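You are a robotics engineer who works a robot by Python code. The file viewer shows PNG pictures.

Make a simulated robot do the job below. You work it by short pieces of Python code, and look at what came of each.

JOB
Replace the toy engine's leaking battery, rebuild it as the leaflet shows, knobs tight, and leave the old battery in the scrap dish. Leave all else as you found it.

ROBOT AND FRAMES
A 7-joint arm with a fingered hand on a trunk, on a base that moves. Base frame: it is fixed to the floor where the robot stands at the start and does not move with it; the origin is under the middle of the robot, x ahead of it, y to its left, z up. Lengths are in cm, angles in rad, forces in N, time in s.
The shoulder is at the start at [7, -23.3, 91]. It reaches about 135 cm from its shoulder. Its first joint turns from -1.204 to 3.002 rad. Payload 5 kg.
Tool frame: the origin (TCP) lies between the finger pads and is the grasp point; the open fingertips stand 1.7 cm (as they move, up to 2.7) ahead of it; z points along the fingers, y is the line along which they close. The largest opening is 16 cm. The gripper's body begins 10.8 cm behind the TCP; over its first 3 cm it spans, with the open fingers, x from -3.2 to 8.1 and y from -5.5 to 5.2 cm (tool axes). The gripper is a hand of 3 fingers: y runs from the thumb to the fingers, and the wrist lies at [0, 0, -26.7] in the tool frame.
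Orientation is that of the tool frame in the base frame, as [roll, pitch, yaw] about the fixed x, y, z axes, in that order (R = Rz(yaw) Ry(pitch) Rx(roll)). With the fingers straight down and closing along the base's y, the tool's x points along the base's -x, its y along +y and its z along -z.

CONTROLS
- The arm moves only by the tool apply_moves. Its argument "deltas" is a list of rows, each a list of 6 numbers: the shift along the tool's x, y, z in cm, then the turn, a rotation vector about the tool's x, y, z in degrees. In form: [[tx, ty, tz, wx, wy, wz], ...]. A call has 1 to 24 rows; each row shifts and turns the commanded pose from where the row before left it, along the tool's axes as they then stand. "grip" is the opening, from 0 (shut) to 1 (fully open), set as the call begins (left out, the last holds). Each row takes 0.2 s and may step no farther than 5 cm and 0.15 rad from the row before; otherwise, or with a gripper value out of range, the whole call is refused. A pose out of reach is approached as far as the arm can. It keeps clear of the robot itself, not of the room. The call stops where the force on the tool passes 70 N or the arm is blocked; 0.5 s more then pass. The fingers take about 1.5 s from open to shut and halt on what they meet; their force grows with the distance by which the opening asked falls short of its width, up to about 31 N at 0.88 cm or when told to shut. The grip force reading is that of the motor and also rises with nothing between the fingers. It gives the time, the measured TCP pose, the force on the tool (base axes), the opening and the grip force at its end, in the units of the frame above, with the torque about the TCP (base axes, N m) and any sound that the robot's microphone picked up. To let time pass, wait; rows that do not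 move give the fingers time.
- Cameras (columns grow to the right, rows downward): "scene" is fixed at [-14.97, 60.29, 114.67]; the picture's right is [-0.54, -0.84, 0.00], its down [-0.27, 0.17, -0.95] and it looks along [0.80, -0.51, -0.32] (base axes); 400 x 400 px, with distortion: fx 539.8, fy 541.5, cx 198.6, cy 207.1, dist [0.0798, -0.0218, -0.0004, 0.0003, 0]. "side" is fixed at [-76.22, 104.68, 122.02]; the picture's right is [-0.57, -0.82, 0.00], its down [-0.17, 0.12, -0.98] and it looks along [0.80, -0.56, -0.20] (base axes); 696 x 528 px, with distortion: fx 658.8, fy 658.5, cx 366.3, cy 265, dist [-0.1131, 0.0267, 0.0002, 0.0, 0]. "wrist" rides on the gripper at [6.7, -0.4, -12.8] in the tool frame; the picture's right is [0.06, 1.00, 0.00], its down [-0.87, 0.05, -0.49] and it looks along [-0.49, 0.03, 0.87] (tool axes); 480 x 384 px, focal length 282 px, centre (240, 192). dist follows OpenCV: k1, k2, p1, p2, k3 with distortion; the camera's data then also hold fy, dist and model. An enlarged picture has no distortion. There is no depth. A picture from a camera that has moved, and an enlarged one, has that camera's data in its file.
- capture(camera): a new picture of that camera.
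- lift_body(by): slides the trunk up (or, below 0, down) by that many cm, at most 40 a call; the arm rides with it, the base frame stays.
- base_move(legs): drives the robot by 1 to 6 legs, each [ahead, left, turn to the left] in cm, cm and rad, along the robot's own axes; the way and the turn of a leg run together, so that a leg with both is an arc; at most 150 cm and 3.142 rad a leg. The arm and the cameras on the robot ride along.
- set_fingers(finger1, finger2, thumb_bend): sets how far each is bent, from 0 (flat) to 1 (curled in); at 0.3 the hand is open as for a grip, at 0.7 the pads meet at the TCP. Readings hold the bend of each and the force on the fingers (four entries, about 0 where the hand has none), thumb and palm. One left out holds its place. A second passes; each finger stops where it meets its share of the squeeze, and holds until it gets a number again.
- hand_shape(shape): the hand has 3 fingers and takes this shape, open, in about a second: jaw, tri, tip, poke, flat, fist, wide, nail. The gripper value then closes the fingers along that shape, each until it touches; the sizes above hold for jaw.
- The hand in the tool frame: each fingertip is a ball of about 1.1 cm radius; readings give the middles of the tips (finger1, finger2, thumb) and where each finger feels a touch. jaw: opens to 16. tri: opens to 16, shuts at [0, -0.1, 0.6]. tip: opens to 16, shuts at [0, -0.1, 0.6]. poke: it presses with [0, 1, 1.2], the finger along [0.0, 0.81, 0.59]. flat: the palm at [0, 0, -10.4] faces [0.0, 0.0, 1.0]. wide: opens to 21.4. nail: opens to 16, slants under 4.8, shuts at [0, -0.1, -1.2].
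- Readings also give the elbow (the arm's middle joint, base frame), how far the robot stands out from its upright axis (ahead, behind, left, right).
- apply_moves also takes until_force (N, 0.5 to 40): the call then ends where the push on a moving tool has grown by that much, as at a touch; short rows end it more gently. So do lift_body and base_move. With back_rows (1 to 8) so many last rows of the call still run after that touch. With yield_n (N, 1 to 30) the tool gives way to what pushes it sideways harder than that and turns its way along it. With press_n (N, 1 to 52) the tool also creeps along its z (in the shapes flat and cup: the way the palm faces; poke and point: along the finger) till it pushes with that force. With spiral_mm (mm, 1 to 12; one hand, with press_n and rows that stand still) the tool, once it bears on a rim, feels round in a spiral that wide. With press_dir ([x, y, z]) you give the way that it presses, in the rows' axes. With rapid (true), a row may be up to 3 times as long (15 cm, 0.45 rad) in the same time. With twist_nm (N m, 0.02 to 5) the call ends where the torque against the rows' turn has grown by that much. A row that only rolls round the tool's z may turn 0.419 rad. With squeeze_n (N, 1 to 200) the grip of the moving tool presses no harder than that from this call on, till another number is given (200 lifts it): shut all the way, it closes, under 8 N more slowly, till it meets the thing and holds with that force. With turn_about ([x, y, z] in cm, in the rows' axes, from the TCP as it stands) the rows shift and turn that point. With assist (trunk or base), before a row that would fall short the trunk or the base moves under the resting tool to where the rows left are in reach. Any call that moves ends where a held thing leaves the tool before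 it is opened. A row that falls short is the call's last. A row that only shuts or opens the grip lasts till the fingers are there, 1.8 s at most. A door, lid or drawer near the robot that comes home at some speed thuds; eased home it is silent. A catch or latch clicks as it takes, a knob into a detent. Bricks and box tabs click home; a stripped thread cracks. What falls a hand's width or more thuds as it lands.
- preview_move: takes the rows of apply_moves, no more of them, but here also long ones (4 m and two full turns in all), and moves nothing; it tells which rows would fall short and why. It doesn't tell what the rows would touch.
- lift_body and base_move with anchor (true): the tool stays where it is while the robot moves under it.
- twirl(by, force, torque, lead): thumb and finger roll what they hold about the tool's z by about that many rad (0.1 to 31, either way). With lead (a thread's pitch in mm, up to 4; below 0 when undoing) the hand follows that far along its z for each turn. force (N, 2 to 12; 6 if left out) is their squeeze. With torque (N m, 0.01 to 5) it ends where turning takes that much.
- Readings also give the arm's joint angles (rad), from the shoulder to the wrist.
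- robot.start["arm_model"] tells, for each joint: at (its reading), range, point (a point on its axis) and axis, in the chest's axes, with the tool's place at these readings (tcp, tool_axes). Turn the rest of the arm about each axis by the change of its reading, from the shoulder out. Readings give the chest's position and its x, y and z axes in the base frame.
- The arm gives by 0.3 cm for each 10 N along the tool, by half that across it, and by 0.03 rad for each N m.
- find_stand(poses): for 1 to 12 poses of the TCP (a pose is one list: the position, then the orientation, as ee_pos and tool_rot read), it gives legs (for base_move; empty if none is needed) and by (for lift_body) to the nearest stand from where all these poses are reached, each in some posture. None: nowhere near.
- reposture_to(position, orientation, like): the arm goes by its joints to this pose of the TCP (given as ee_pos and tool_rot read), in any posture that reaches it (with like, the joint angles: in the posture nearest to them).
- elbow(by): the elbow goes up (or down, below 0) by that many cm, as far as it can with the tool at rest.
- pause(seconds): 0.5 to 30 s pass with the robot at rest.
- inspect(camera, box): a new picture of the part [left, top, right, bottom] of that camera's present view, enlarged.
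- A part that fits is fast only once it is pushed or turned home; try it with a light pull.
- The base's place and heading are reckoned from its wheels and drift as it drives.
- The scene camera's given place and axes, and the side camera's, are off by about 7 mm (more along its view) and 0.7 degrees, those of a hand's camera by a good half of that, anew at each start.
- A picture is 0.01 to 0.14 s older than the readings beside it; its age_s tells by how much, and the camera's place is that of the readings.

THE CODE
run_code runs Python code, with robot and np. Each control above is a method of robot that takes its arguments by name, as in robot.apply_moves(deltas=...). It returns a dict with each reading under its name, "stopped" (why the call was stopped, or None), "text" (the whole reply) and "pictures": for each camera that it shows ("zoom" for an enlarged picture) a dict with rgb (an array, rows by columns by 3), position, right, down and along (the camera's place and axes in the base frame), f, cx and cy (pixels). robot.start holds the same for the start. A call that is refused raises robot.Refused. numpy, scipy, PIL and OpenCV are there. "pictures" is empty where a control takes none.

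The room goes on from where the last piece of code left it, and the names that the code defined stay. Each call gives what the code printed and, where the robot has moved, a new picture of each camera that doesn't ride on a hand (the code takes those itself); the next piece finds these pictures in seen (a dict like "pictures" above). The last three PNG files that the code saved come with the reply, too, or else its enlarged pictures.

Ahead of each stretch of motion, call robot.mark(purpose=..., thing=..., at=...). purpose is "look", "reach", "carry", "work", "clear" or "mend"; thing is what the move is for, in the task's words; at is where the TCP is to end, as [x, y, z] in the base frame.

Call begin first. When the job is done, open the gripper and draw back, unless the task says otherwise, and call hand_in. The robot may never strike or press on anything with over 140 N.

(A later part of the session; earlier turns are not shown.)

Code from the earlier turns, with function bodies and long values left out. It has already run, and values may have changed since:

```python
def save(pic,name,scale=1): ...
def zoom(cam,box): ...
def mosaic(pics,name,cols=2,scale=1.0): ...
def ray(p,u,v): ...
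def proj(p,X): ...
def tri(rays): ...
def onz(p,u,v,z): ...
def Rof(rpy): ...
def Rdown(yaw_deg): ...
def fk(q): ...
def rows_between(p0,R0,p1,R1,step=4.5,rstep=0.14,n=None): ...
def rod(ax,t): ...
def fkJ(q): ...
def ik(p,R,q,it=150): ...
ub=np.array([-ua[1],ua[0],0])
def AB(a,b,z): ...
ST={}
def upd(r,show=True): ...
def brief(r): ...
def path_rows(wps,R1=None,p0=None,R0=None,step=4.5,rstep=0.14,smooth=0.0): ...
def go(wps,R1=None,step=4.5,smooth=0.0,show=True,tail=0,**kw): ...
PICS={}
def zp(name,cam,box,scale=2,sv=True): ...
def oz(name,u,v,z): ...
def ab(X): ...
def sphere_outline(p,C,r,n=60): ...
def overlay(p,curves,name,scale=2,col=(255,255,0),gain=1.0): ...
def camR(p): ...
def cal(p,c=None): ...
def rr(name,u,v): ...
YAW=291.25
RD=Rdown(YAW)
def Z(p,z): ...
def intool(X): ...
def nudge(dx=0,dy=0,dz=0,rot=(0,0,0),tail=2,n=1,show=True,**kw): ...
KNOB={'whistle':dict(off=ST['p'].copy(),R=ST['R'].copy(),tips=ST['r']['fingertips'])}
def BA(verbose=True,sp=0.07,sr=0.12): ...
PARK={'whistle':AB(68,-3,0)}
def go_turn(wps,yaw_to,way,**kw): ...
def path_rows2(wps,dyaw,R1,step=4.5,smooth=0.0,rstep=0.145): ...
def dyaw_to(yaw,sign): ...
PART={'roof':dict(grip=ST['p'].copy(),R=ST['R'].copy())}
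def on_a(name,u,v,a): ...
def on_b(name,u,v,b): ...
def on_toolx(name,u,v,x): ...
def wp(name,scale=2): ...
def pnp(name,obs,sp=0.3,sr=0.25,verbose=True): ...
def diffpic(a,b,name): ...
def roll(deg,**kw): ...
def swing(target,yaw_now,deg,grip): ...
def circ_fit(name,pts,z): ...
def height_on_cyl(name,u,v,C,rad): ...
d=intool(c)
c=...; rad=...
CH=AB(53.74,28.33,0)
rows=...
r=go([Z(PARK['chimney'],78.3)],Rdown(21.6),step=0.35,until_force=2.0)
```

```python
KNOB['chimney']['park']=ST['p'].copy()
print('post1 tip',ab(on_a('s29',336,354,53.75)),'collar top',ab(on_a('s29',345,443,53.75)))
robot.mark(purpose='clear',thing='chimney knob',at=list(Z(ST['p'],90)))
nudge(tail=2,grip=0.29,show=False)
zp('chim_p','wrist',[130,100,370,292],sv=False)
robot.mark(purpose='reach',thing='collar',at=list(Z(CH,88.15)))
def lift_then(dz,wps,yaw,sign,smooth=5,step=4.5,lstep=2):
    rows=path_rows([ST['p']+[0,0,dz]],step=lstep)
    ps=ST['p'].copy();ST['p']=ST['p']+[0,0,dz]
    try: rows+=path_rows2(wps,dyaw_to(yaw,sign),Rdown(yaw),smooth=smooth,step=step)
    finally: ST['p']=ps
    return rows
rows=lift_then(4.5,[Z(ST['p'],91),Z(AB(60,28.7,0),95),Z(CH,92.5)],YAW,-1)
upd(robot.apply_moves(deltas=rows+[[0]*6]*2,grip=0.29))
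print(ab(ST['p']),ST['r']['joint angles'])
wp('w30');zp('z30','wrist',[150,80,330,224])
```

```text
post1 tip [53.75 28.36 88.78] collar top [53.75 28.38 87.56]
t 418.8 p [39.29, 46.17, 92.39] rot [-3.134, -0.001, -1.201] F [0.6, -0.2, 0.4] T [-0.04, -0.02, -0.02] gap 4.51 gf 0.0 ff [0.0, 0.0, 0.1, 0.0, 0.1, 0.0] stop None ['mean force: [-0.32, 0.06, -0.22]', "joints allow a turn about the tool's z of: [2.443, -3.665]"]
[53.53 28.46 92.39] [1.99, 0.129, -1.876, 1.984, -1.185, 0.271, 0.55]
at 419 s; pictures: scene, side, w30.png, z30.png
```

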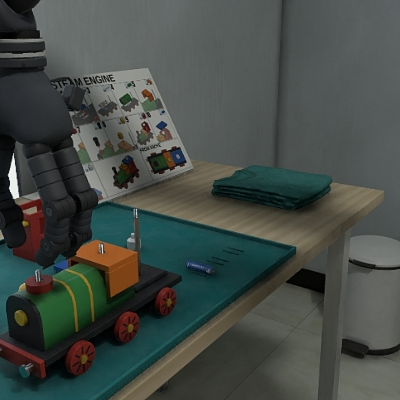

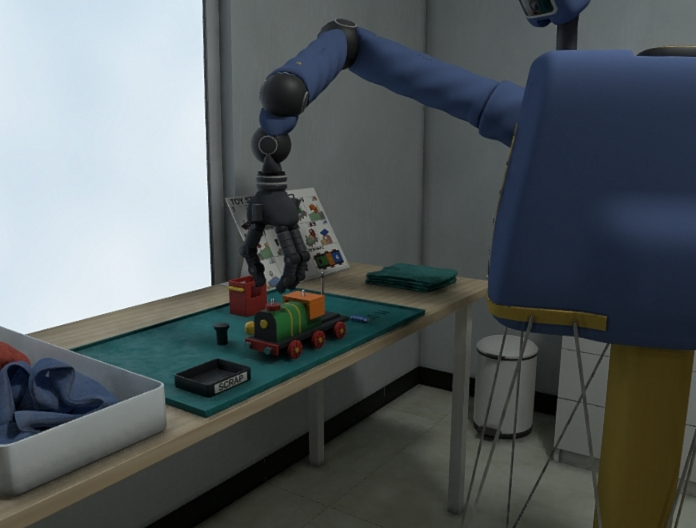

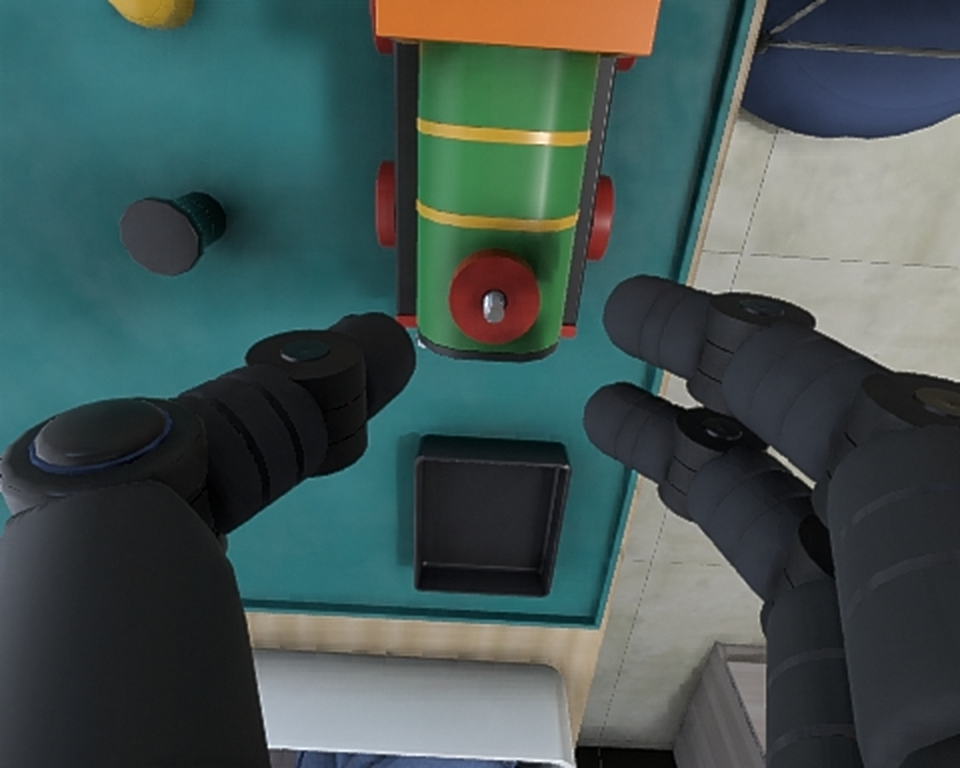

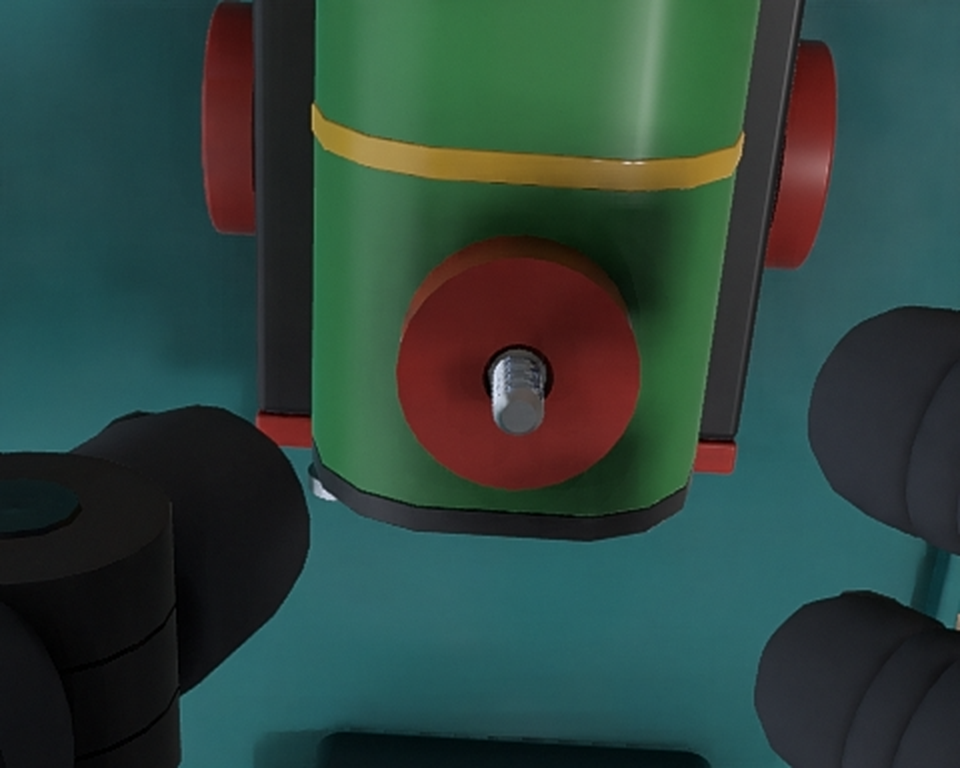

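```python
c,rad=circ_fit('z30',[(520,256),(398,375),(639,375),(516,490),(433,455),(603,458),(433,292),(606,292)],87.56);print(ab(c),rad,intool(c))
print('post1',ab(oz('z30',518,413,88.8)),'chim parked',ab(oz('w30',160,238,80.9)),'tank',ab(oz('w30',377,38,87.32)),ab(oz('w30',652,54,87.32)))
print('dish',[ab(oz('w30',*q,79.2)) for q in [(414,456),(572,464),(551,596),(414,592)]])
go([Z(c,88.12)],RD,step=1.5,grip=0.26,tail=2)
nudge(tail=2,grip=0.0,squeeze_n=7)
print(ST['r']['fingertips'],ab(ST['p']))
PART['collar']=dict(grip=ST['p'].copy(),R=ST['R'].copy())
zp('collar_g','wrist',[150,100,330,244]);zp('s31','scene',[0,230,90,320])
```

```text
[53.87 28.34 87.56] 1.481094318145345 [ 0.12 -0.31  4.83]
post1 [53.9 28.3 88.8] chim parked [68.06 28.84 80.9 ] tank [57.52 21.24 87.32] [50.17 21.17 87.32]
dish [array([57.39, 40.81, 79.2 ]), array([48.52, 40.77, 79.2 ]), array([48.42, 51.47, 79.2 ]), array([57.36, 51.72, 79.2 ])]
t 420.2 p [39.6, 46.05, 88.14] rot [-3.139, 0.0, -1.201] F [0.0, 0.7, 0.2] T [-0.03, -0.01, -0.02] gap 4.03 gf 0.1 ff [0.1, 0.0, 0.1, 0.0, 0.0, 0.0] stop None ['mean force: [0.23, 0.09, -0.15]', "joints allow a turn about the tool's z of: [2.443, -3.665]"]
t 421.9 p [39.6, 46.06, 88.15] rot [-3.139, 0.0, -1.201] F [0.0, -0.3, 0.2] T [0.01, -0.04, 0.02] gap 1.8 gf 5.3 ff [1.6, 4.4, 0.0, 0.1, 5.3, 0.0] stop None ['mean force: [0.0, -0.02, 0.56]', 'touch: [[0.81, 1.33, 0.69], [-1.17, 1.3, 0.7], [-0.15, -1.25, 0.64]]', "joints allow a turn about the tool's z of: [2.443, -3.665]"]
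[[1.52, 1.71, 0.6], [-1.52, 2.1, 0.7], [0.0, -2.26, 0.56]] [53.77 28.25 88.15]
at 422 s; pictures: scene, side, collar_g.png, s31.png
```

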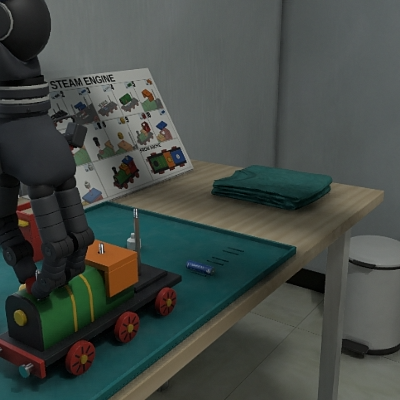

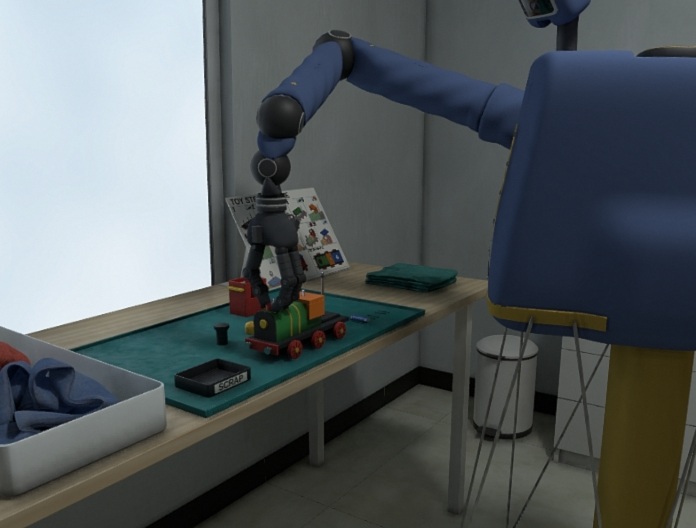

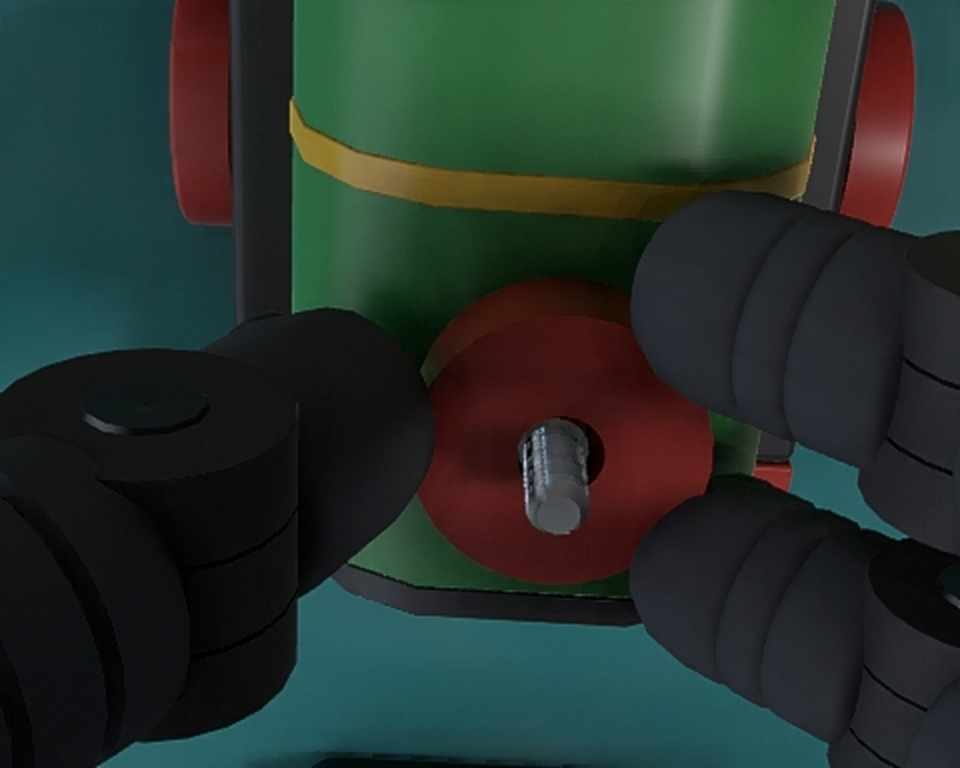

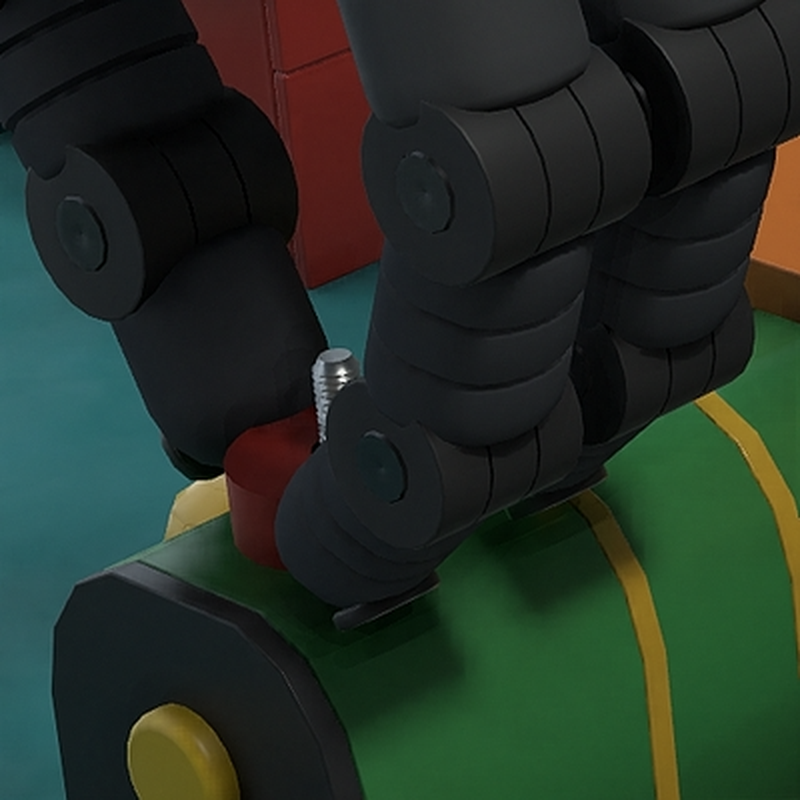

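```python
PARK['collar']=AB(68,37,0)
robot.mark(purpose='carry',thing='collar',at=list(Z(PARK['collar'],78.4)))
go([ST['p']+[0,0,4.2]],ST['R'],step=0.8,tail=1)
print(ST['r']['fingertips'])
zp('collar_up','wrist',[150,100,330,244]);zp('s32','scene',[0,200,90,290])
```

```text
t 423.7 p [39.74, 46.07, 92.35] rot [-3.139, -0.001, -1.201] F [0.8, 0.1, 0.5] T [-0.01, 0.02, 0.01] gap 1.81 gf 6.9 ff [1.8, 5.9, 0.0, 0.0, 7.1, 0.0] stop None ['touch: [[0.76, 1.37, 0.69], [-1.21, 1.34, 0.7], [-0.26, -1.33, 0.75]]', "joints allow a turn about the tool's z of: [2.443, -3.665]"]
[[1.52, 1.71, 0.6], [-1.44, 2.02, 0.7], [0.0, -2.26, 0.56]]
at 424 s; pictures: scene, side, collar_up.png, s32.png
```

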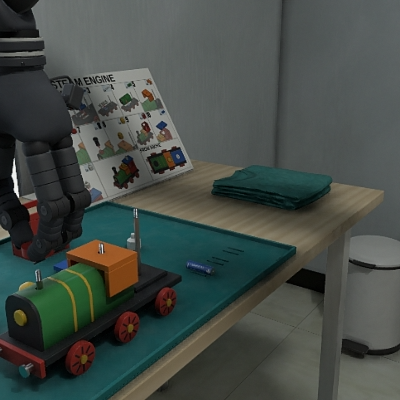

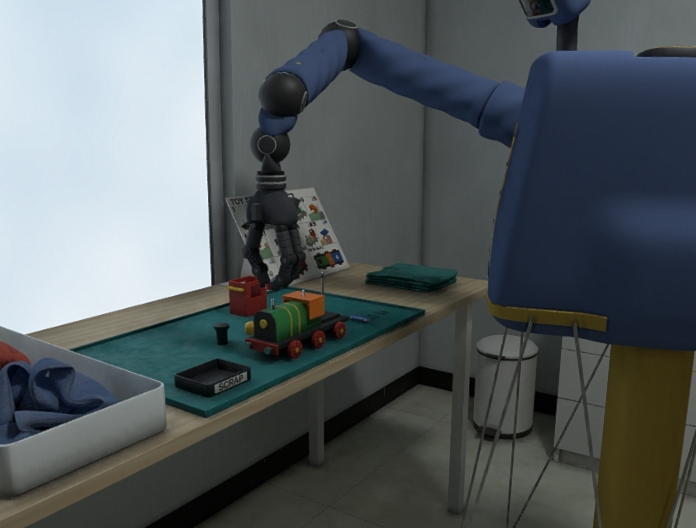

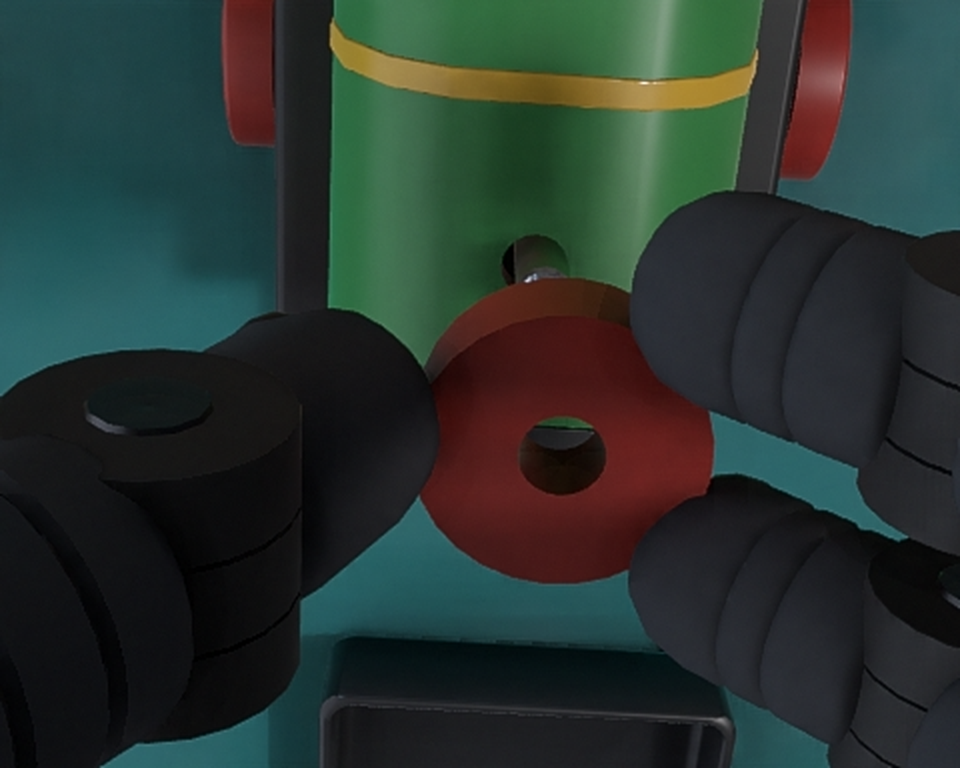

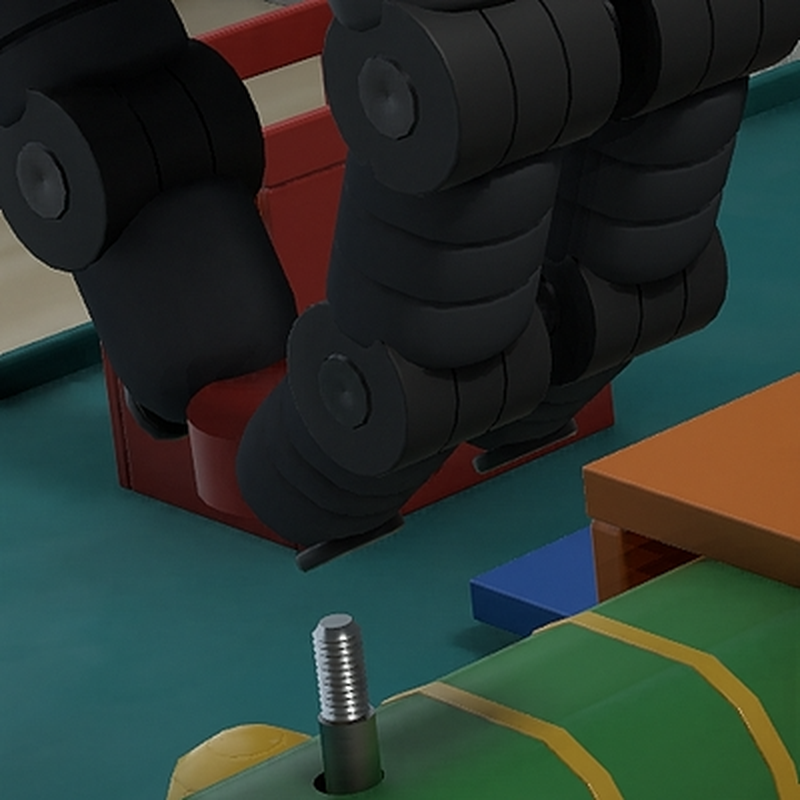

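```python
go([Z(AB(61,33,0),92.5),Z(PARK['collar'],88),Z(PARK['collar'],79.8)],RD,smooth=5,step=3.2,tail=1)
r=go([Z(PARK['collar'],77.9)],RD,step=0.3,until_force=2.0)
assert r['stopped'] and 78.1<ST['p'][2]<78.8
PART['collar']['park']=ST['p'].copy()
robot.mark(purpose='clear',thing='collar',at=list(Z(ST['p'],90)))
nudge(tail=2,grip=0.25,show=False)
zp('collar_p','wrist',[150,100,330,244])
go([Z(ST['p'],88),AB(62,28,96)],RD,smooth=4,step=3.5)
robot.mark(purpose='reach',thing='tank',at=list(AB(53.7,18.65,86.4)))
upd(robot.hand_shape(shape='jaw'),False)
go([AB(53.7,18.65,94)],RD,step=3.0,grip=0.58,tail=3)
wp('w33');zp('z33','wrist',[130,50,370,242])
```

```text
t 426.0 p [49.45, 59.5, 79.66] rot [3.141, 0.001, -1.197] F [-0.6, 0.2, 0.0] T [-0.01, 0.02, -0.01] gap 1.84 gf 7.3 ff [1.8, 6.0, 0.0, 0.1, 6.8, 0.0] stop None ['touch: [[0.81, 1.29, 0.73], [-1.21, 1.24, 0.69], [-0.23, -1.29, 0.68]]', "joints allow a turn about the tool's z of: [2.793, -3.491]"]
t 427.7 p [49.7, 59.45, 78.44] rot [3.141, 0.001, -1.197] F [0.7, 0.2, 0.6] T [-0.01, 0.02, 0.04] gap 1.79 gf 7.3 ff [1.6, 7.6, 0.0, 0.1, 7.3, 0.0] stop stopped in row 6: the force on the tool changed by as much as was asked; the commanded pose now lies on the row's line, as far along as the tool got ['touch: [[0.8, 1.23, 0.72], [-1.19, 1.42, 0.85], [-0.21, -1.36, 0.68]]', "joints allow a turn about the tool's z of: [2.793, -3.491]", "stopped in row 6: the force on the tool changed by as much as was asked; the commanded pose now lies on the row's line, as far along as the tool got"]
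t 431.3 p [47.22, 48.84, 96.02] rot [-3.139, 0.002, -1.197] F [-0.1, -0.1, -0.2] T [0.05, 0.06, 0.03] gap 3.98 gf 0.1 ff [0.1, 0.0, 0.1, 0.1, 0.0, 0.1] stop None ["joints allow a turn about the tool's z of: [2.618, -3.665]"]
t 434.2 p [43.12, 37.04, 94.12] rot [3.14, 0.002, -1.208] F [0.6, 0.2, 0.0] T [0.02, 0.0, 0.0] gap 9.29 gf 0.1 ff [0.1, 0.0, 0.1, 0.0, 0.0, 0.0] stop None ['mean force: [0.03, -0.37, -0.37]', "joints allow a turn about the tool's z of: [2.443, -3.491]"]
at 434 s; pictures: scene, side, collar_p.png, w33.png, z33.png
```

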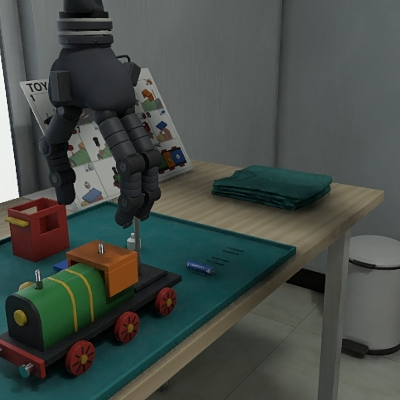

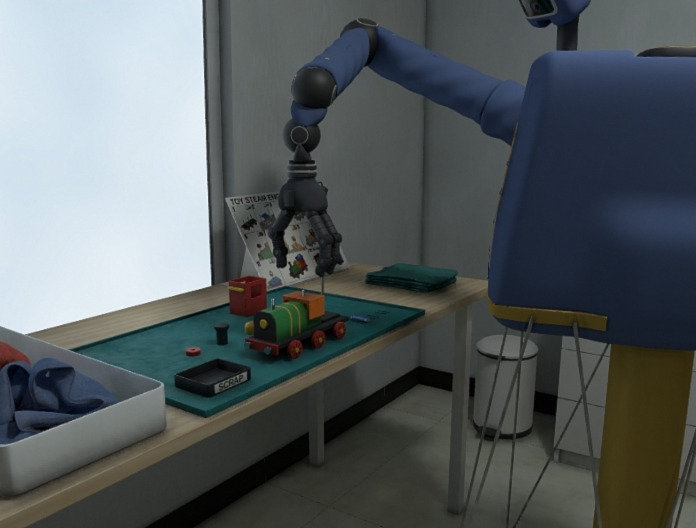

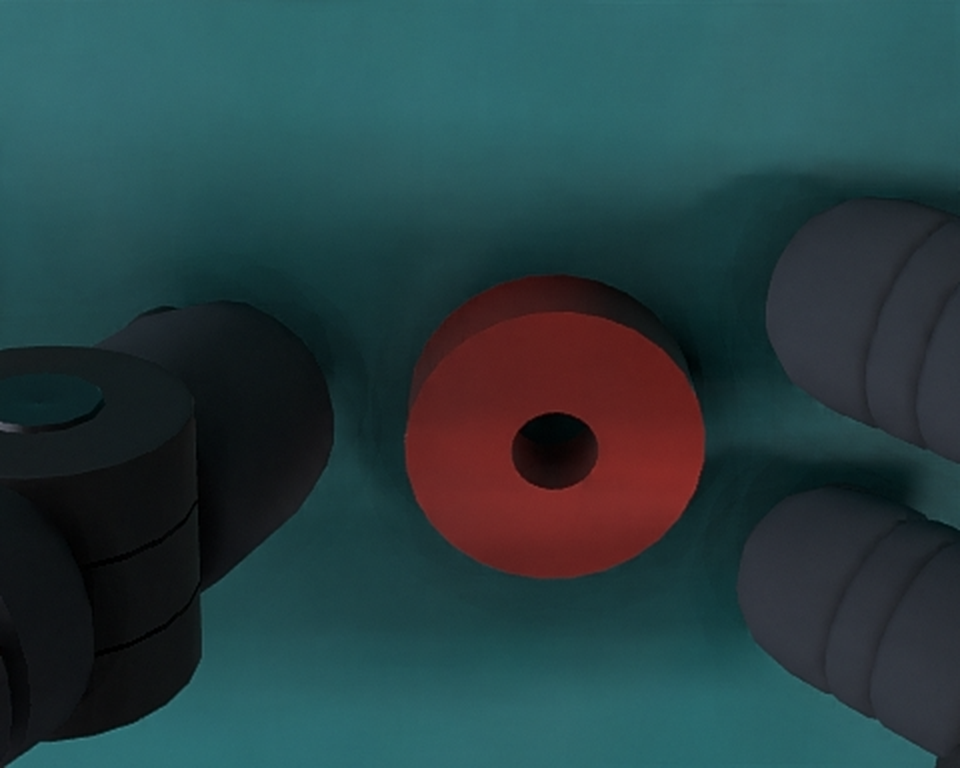

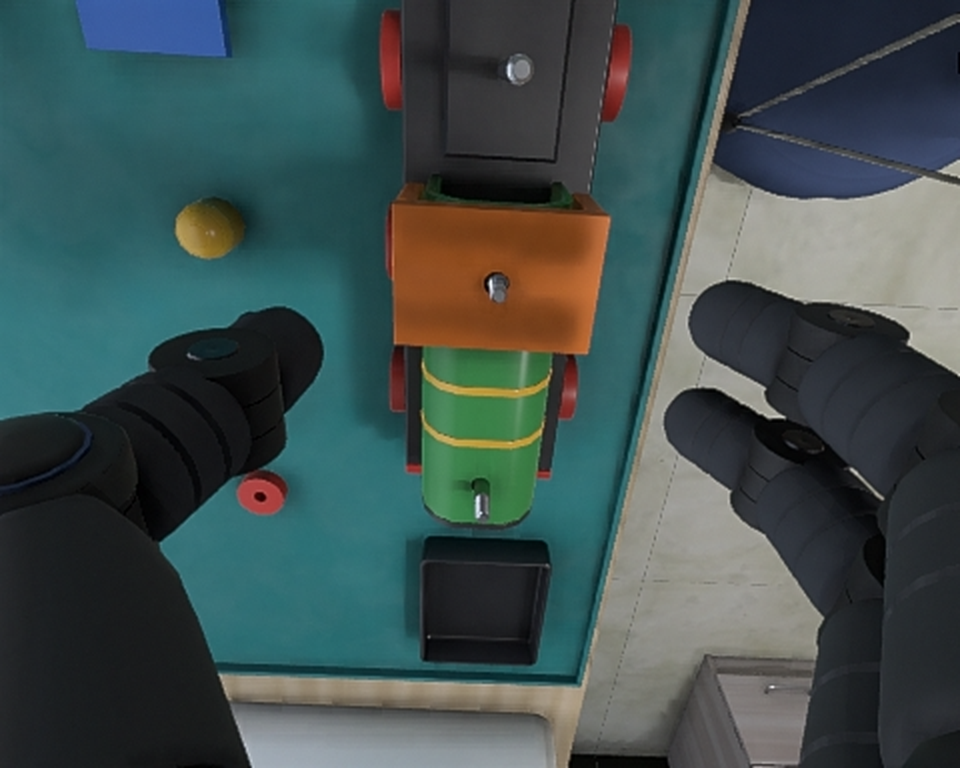

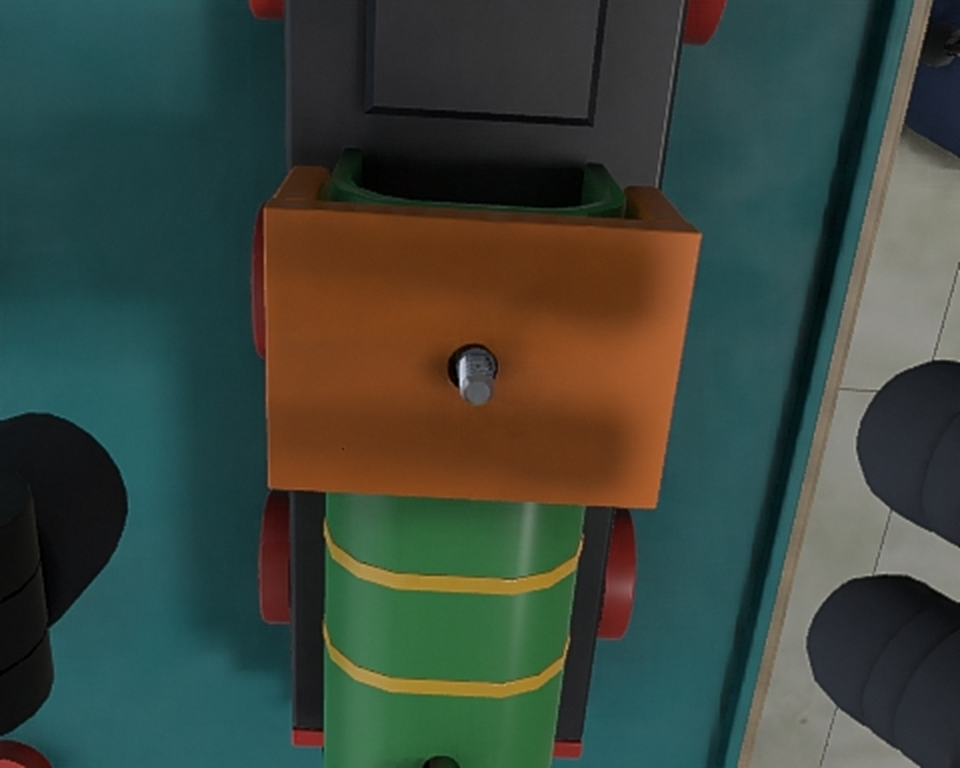

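```python
cs=[oz('z33',*q,87.32) for q in [(265,208),(701,233),(657,508),(269,487)]];print([ab(c) for c in cs]);c=np.mean(cs,0);print(ab(c),intool(c))
print('posts',ab(oz('w33',519,69,91.33)),ab(oz('z33',478,391,88.6)),ab(oz('w33',483,514,88.8)))
print('tank bottom',ab(on_a('s16',205,781,50.0)))
go([Z(c,86.7)],RD,step=2.5,grip=0.56,tail=2)
nudge(tail=3,grip=0.0,squeeze_n=12)
print(ST['r']['fingertips'],ab(ST['p']))
PART['tank']=dict(grip=ST['p'].copy(),R=ST['R'].copy())
zp('tank_g','wrist',[120,80,380,288])
```

```text
[array([57.56, 16.05, 87.32]), array([50.25, 16.09, 87.32]), array([50.25, 21.24, 87.32]), array([57.61, 21.17, 87.32])]
[53.92 18.64 87.32] [-0.06 -0.2   6.8 ]
posts [53.92 11.95 91.33] [53.87 18.6  88.6 ] [53.93 28.08 88.8 ]
tank bottom [50.   21.23 83.28]
t 435.6 p [43.21, 37.33, 86.54] rot [-3.139, -0.007, -1.199] F [-0.1, 0.0, 0.0] T [-0.02, 0.02, 0.03] gap 8.96 gf 0.1 ff [0.0, 0.0, 0.0, 0.0, 0.0, 0.0] stop None ['mean force: [0.05, -0.11, -0.45]', "joints allow a turn about the tool's z of: [2.443, -3.491]"]
t 437.3 p [43.1, 37.11, 86.65] rot [-3.139, -0.007, -1.199] F [0.7, 0.0, 0.2] T [0.03, -0.03, 0.02] gap 6.88 gf 12.0 ff [5.5, 5.8, 0.0, 0.0, 11.3, 0.0] stop None ['mean force: [-0.36, -0.14, 0.09]', 'touch: [[1.49, 3.67, 0.6], [-1.54, 3.63, 0.68], [0.05, -3.72, 0.53]]', "joints allow a turn about the tool's z of: [2.443, -3.491]"]
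[[1.49, 4.5, 0.55], [-1.57, 4.56, 0.6], [0.05, -4.6, 0.53]] [53.73 18.64 86.65]
at 437 s; pictures: scene, side, tank_g.png
```

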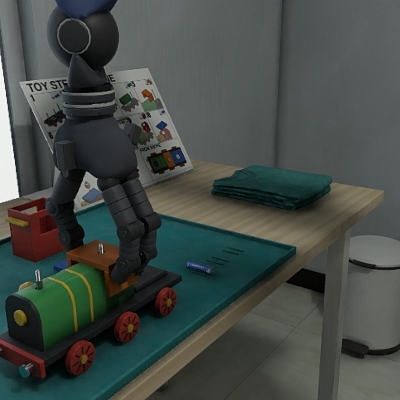

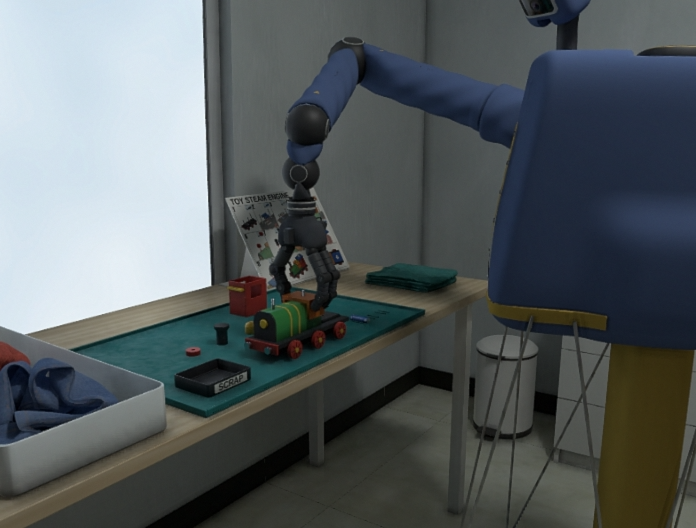

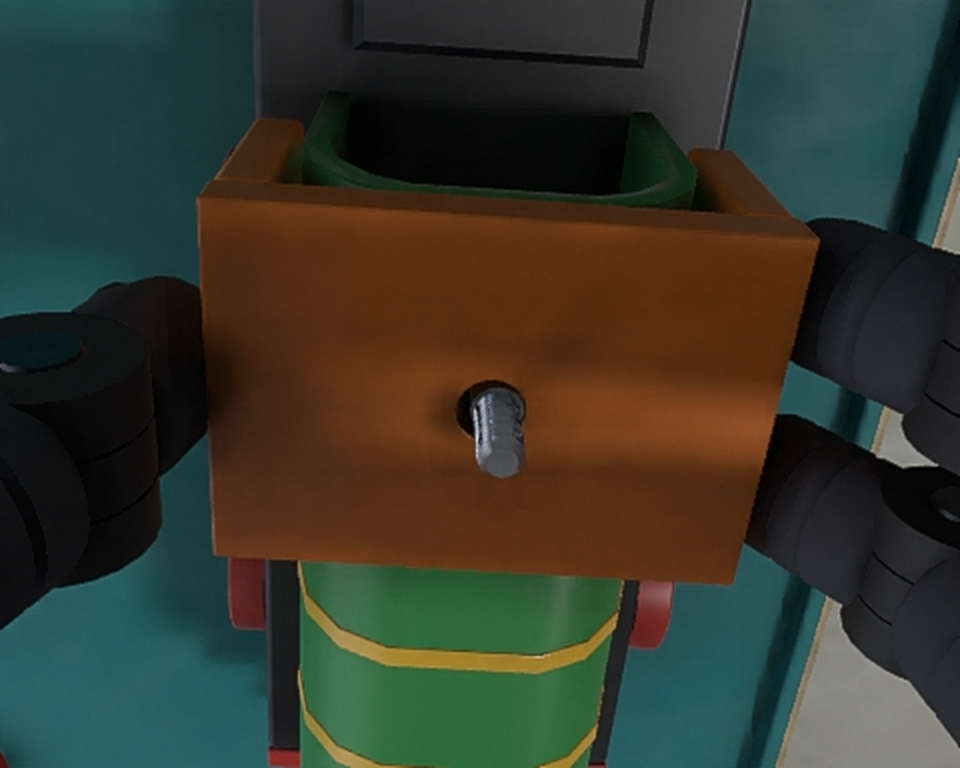

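```python
PARK['tank']=AB(80.5,19,0)
robot.mark(purpose='carry',thing='tank',at=list(Z(PARK['tank'],80.1)))
p=ST['p'].copy()
rows=path_rows([p+[0,0,2]],RD,step=1.0)+path_rows([p+[0,0,7.5]],p0=p+[0,0,2],R0=RD,step=1.9)
upd(robot.apply_moves(deltas=rows+[[0]*6]))
zp('tank_up','wrist',[120,40,380,248]);zp('s35','scene',[20,180,170,330])
assert ST['r']['finger_gap']>6.5
go([Z(AB(66,18.8,0),94.5),Z(PARK['tank'],91),Z(PARK['tank'],81.6)],RD,smooth=6,step=3.8,tail=1)
r=go([Z(PARK['tank'],79.5)],RD,step=0.35,until_force=2.5)
assert r['stopped'] and 79.7<ST['p'][2]<80.6
PART['tank']['park']=ST['p'].copy()
robot.mark(purpose='clear',thing='tank',at=list(Z(ST['p'],90)))
nudge(tail=2,grip=0.56,show=False)
zp('tank_p','wrist',[120,80,380,288],sv=False)
robot.mark(purpose='reach',thing='boiler',at=list(AB(53.8,23.5,83.3)))
go([Z(ST['p'],88),AB(68,21,95),AB(53.8,23.5,94)],RD,smooth=5,step=3.8,grip=0.5,tail=3)
wp('w36')
```

```text
t 438.9 p [43.35, 37.26, 94.09] rot [3.137, 0.001, -1.197] F [0.3, 0.1, -1.8] T [-0.02, -0.01, 0.06] gap 6.87 gf 11.8 ff [5.4, 5.8, 0.1, 0.0, 11.4, 0.0] stop None ['touch: [[1.55, 3.66, 0.58], [-1.59, 3.65, 0.63], [0.01, -3.66, 0.51]]', "joints allow a turn about the tool's z of: [2.443, -3.491]"]
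t 441.4 p [67.77, 47.44, 81.61] rot [-3.138, 0.005, -1.198] F [0.9, -0.2, -0.1] T [0.04, 0.01, 0.0] gap 6.87 gf 12.3 ff [5.4, 5.9, 0.0, 0.1, 11.3, 0.1] stop None ['touch: [[1.51, 3.66, 0.58], [-1.46, 3.65, 0.58], [0.0, -3.68, 0.51]]', "joints allow a turn about the tool's z of: [3.142, -3.142]"]
t 443.3 p [67.89, 47.23, 80.11] rot [-3.139, -0.001, -1.205] F [-0.9, 0.1, 0.5] T [-0.02, -0.02, -0.01] gap 6.87 gf 11.9 ff [5.6, 6.0, 0.0, 0.0, 11.8, 0.0] stop stopped in row 7: the force on the tool changed by as much as was asked; the commanded pose now lies on the row's line, as far along as the tool got ['touch: [[1.51, 3.61, 0.58], [-1.51, 3.64, 0.59], [-0.02, -3.67, 0.46]]', "joints allow a turn about the tool's z of: [3.142, -3.142]", "stopped in row 7: the force on the tool changed by as much as was asked; the commanded pose now lies on the row's line, as far along as the tool got"]
t 447.6 p [41.37, 41.56, 93.9] rot [3.139, -0.003, -1.206] F [0.0, -0.9, 0.5] T [-0.02, -0.01, 0.0] gap 7.97 gf 0.1 ff [0.0, 0.0, 0.0, 0.0, 0.0, 0.0] stop None ['mean force: [-0.33, -0.16, 0.01]', "joints allow a turn about the tool's z of: [2.443, -3.665]"]
at 448 s; pictures: scene, side, tank_up.png, s35.png, w36.png
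```

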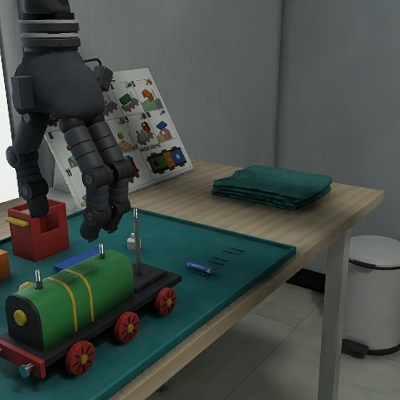

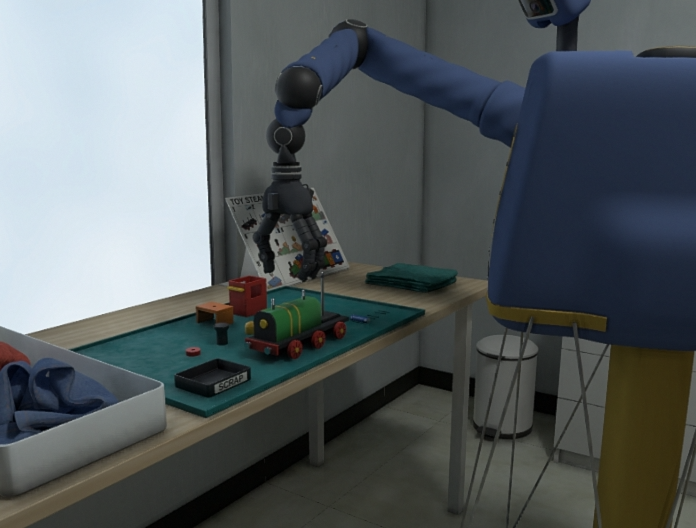

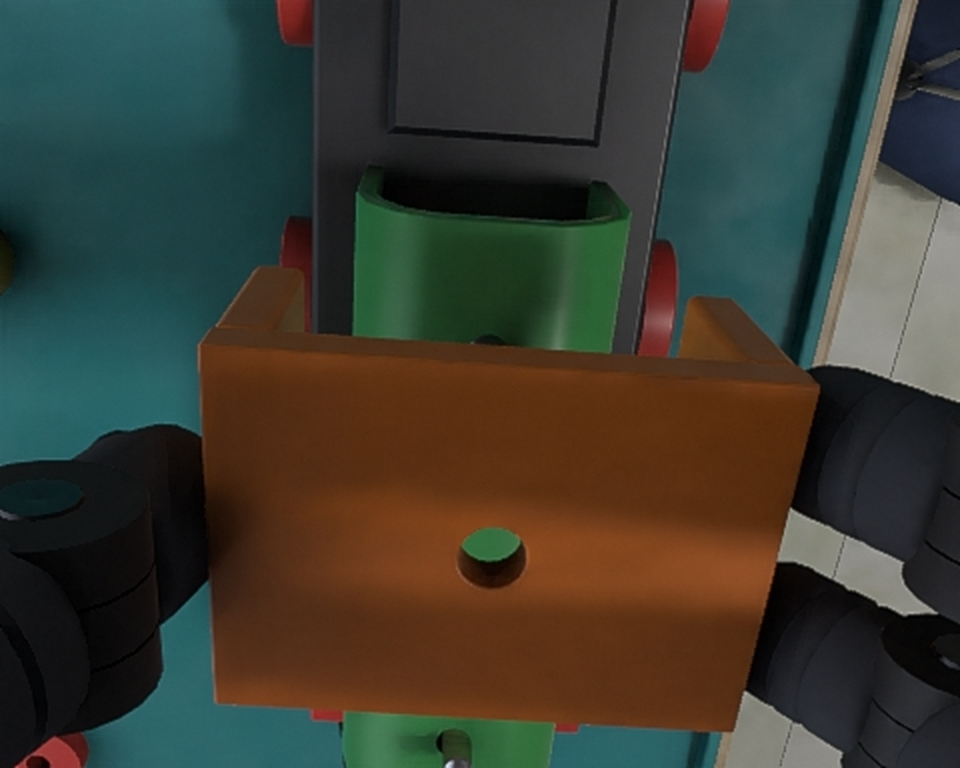

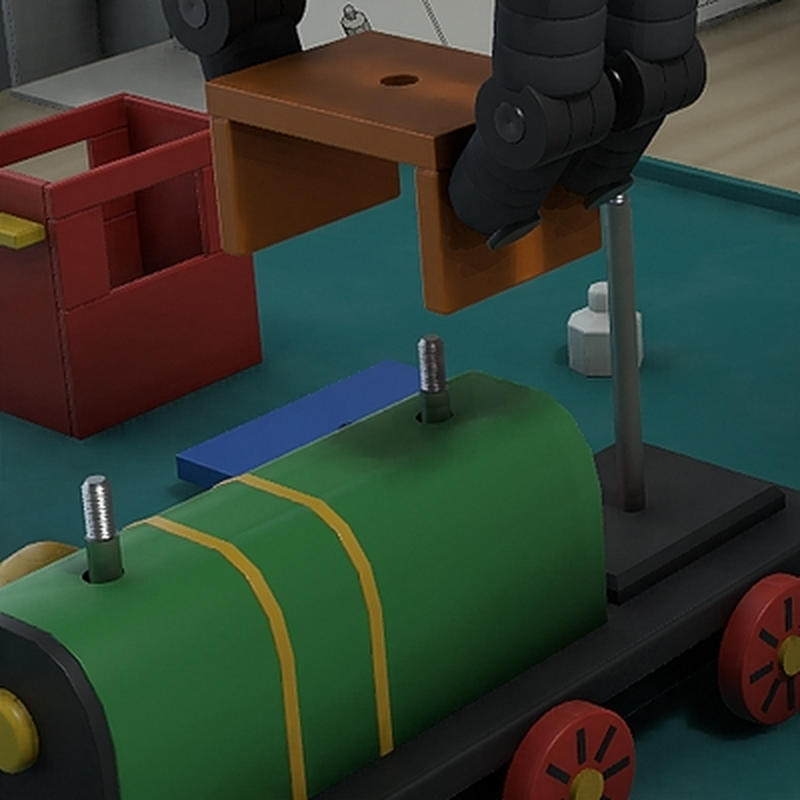

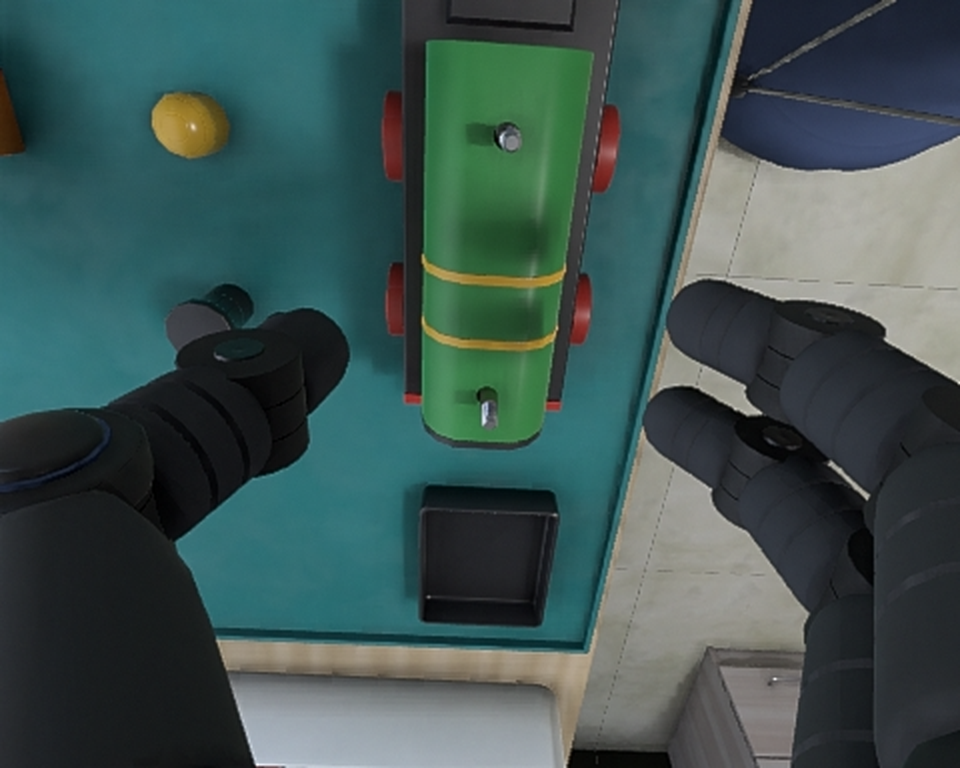

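```python
zp('z36a','wrist',[200,10,310,98],sv=False);zp('z36b','wrist',[190,150,300,238],sv=False)
mosaic([PICS['z36a'],PICS['z36b']],'m.png',2,2)
p1=oz('w36',490,421,88.8);p2=oz('w36',510,138,88.6);print(ab(p1),ab(p2))
print('boiler ends',ab(oz('w36',510,45,86.55)),ab(oz('w36',485,446,86.55)))
c=(p1+p2)/2+ub*0.25
go([Z(c,84.0)],RD,step=2.6,grip=0.45,tail=2)
nudge(tail=3,grip=0.0,squeeze_n=16)
print(ST['r']['fingertips'],ab(ST['p']))
PART['boiler']=dict(grip=ST['p'].copy(),R=ST['R'].copy())
wp('boiler_g')
```

```text
[53.91 28.26 88.8 ] [53.93 18.56 88.6 ]
boiler ends [54.03 16.15 86.55] [53.92 30.98 86.55]
t 449.0 p [41.35, 41.94, 84.1] rot [-3.14, 0.001, -1.196] F [0.5, -0.4, 0.3] T [-0.01, 0.01, 0.0] gap 7.2 gf 0.1 ff [0.0, 0.0, 0.1, 0.1, 0.1, 0.0] stop None ['mean force: [-0.34, 0.44, -0.68]', "joints allow a turn about the tool's z of: [2.443, -3.665]"]
t 450.9 p [41.34, 41.94, 84.07] rot [-3.141, 0.003, -1.196] F [-0.6, -1.6, 0.4] T [-0.02, 0.04, 0.02] gap 5.17 gf 16.2 ff [7.4, 8.1, 0.1, 0.0, 14.2, 0.0] stop None ['mean force: [-0.68, -0.22, 0.28]', 'touch: [[1.52, 2.96, 0.58], [-1.46, 2.95, 0.55], [-0.03, -2.69, 0.48]]', "joints allow a turn about the tool's z of: [2.443, -3.665]"]
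[[1.5, 3.85, 0.53], [-1.49, 3.66, 0.59], [-0.07, -3.65, 0.48]] [53.88 23.78 84.07]
at 451 s; pictures: scene, side, m.png, boiler_g.png
```

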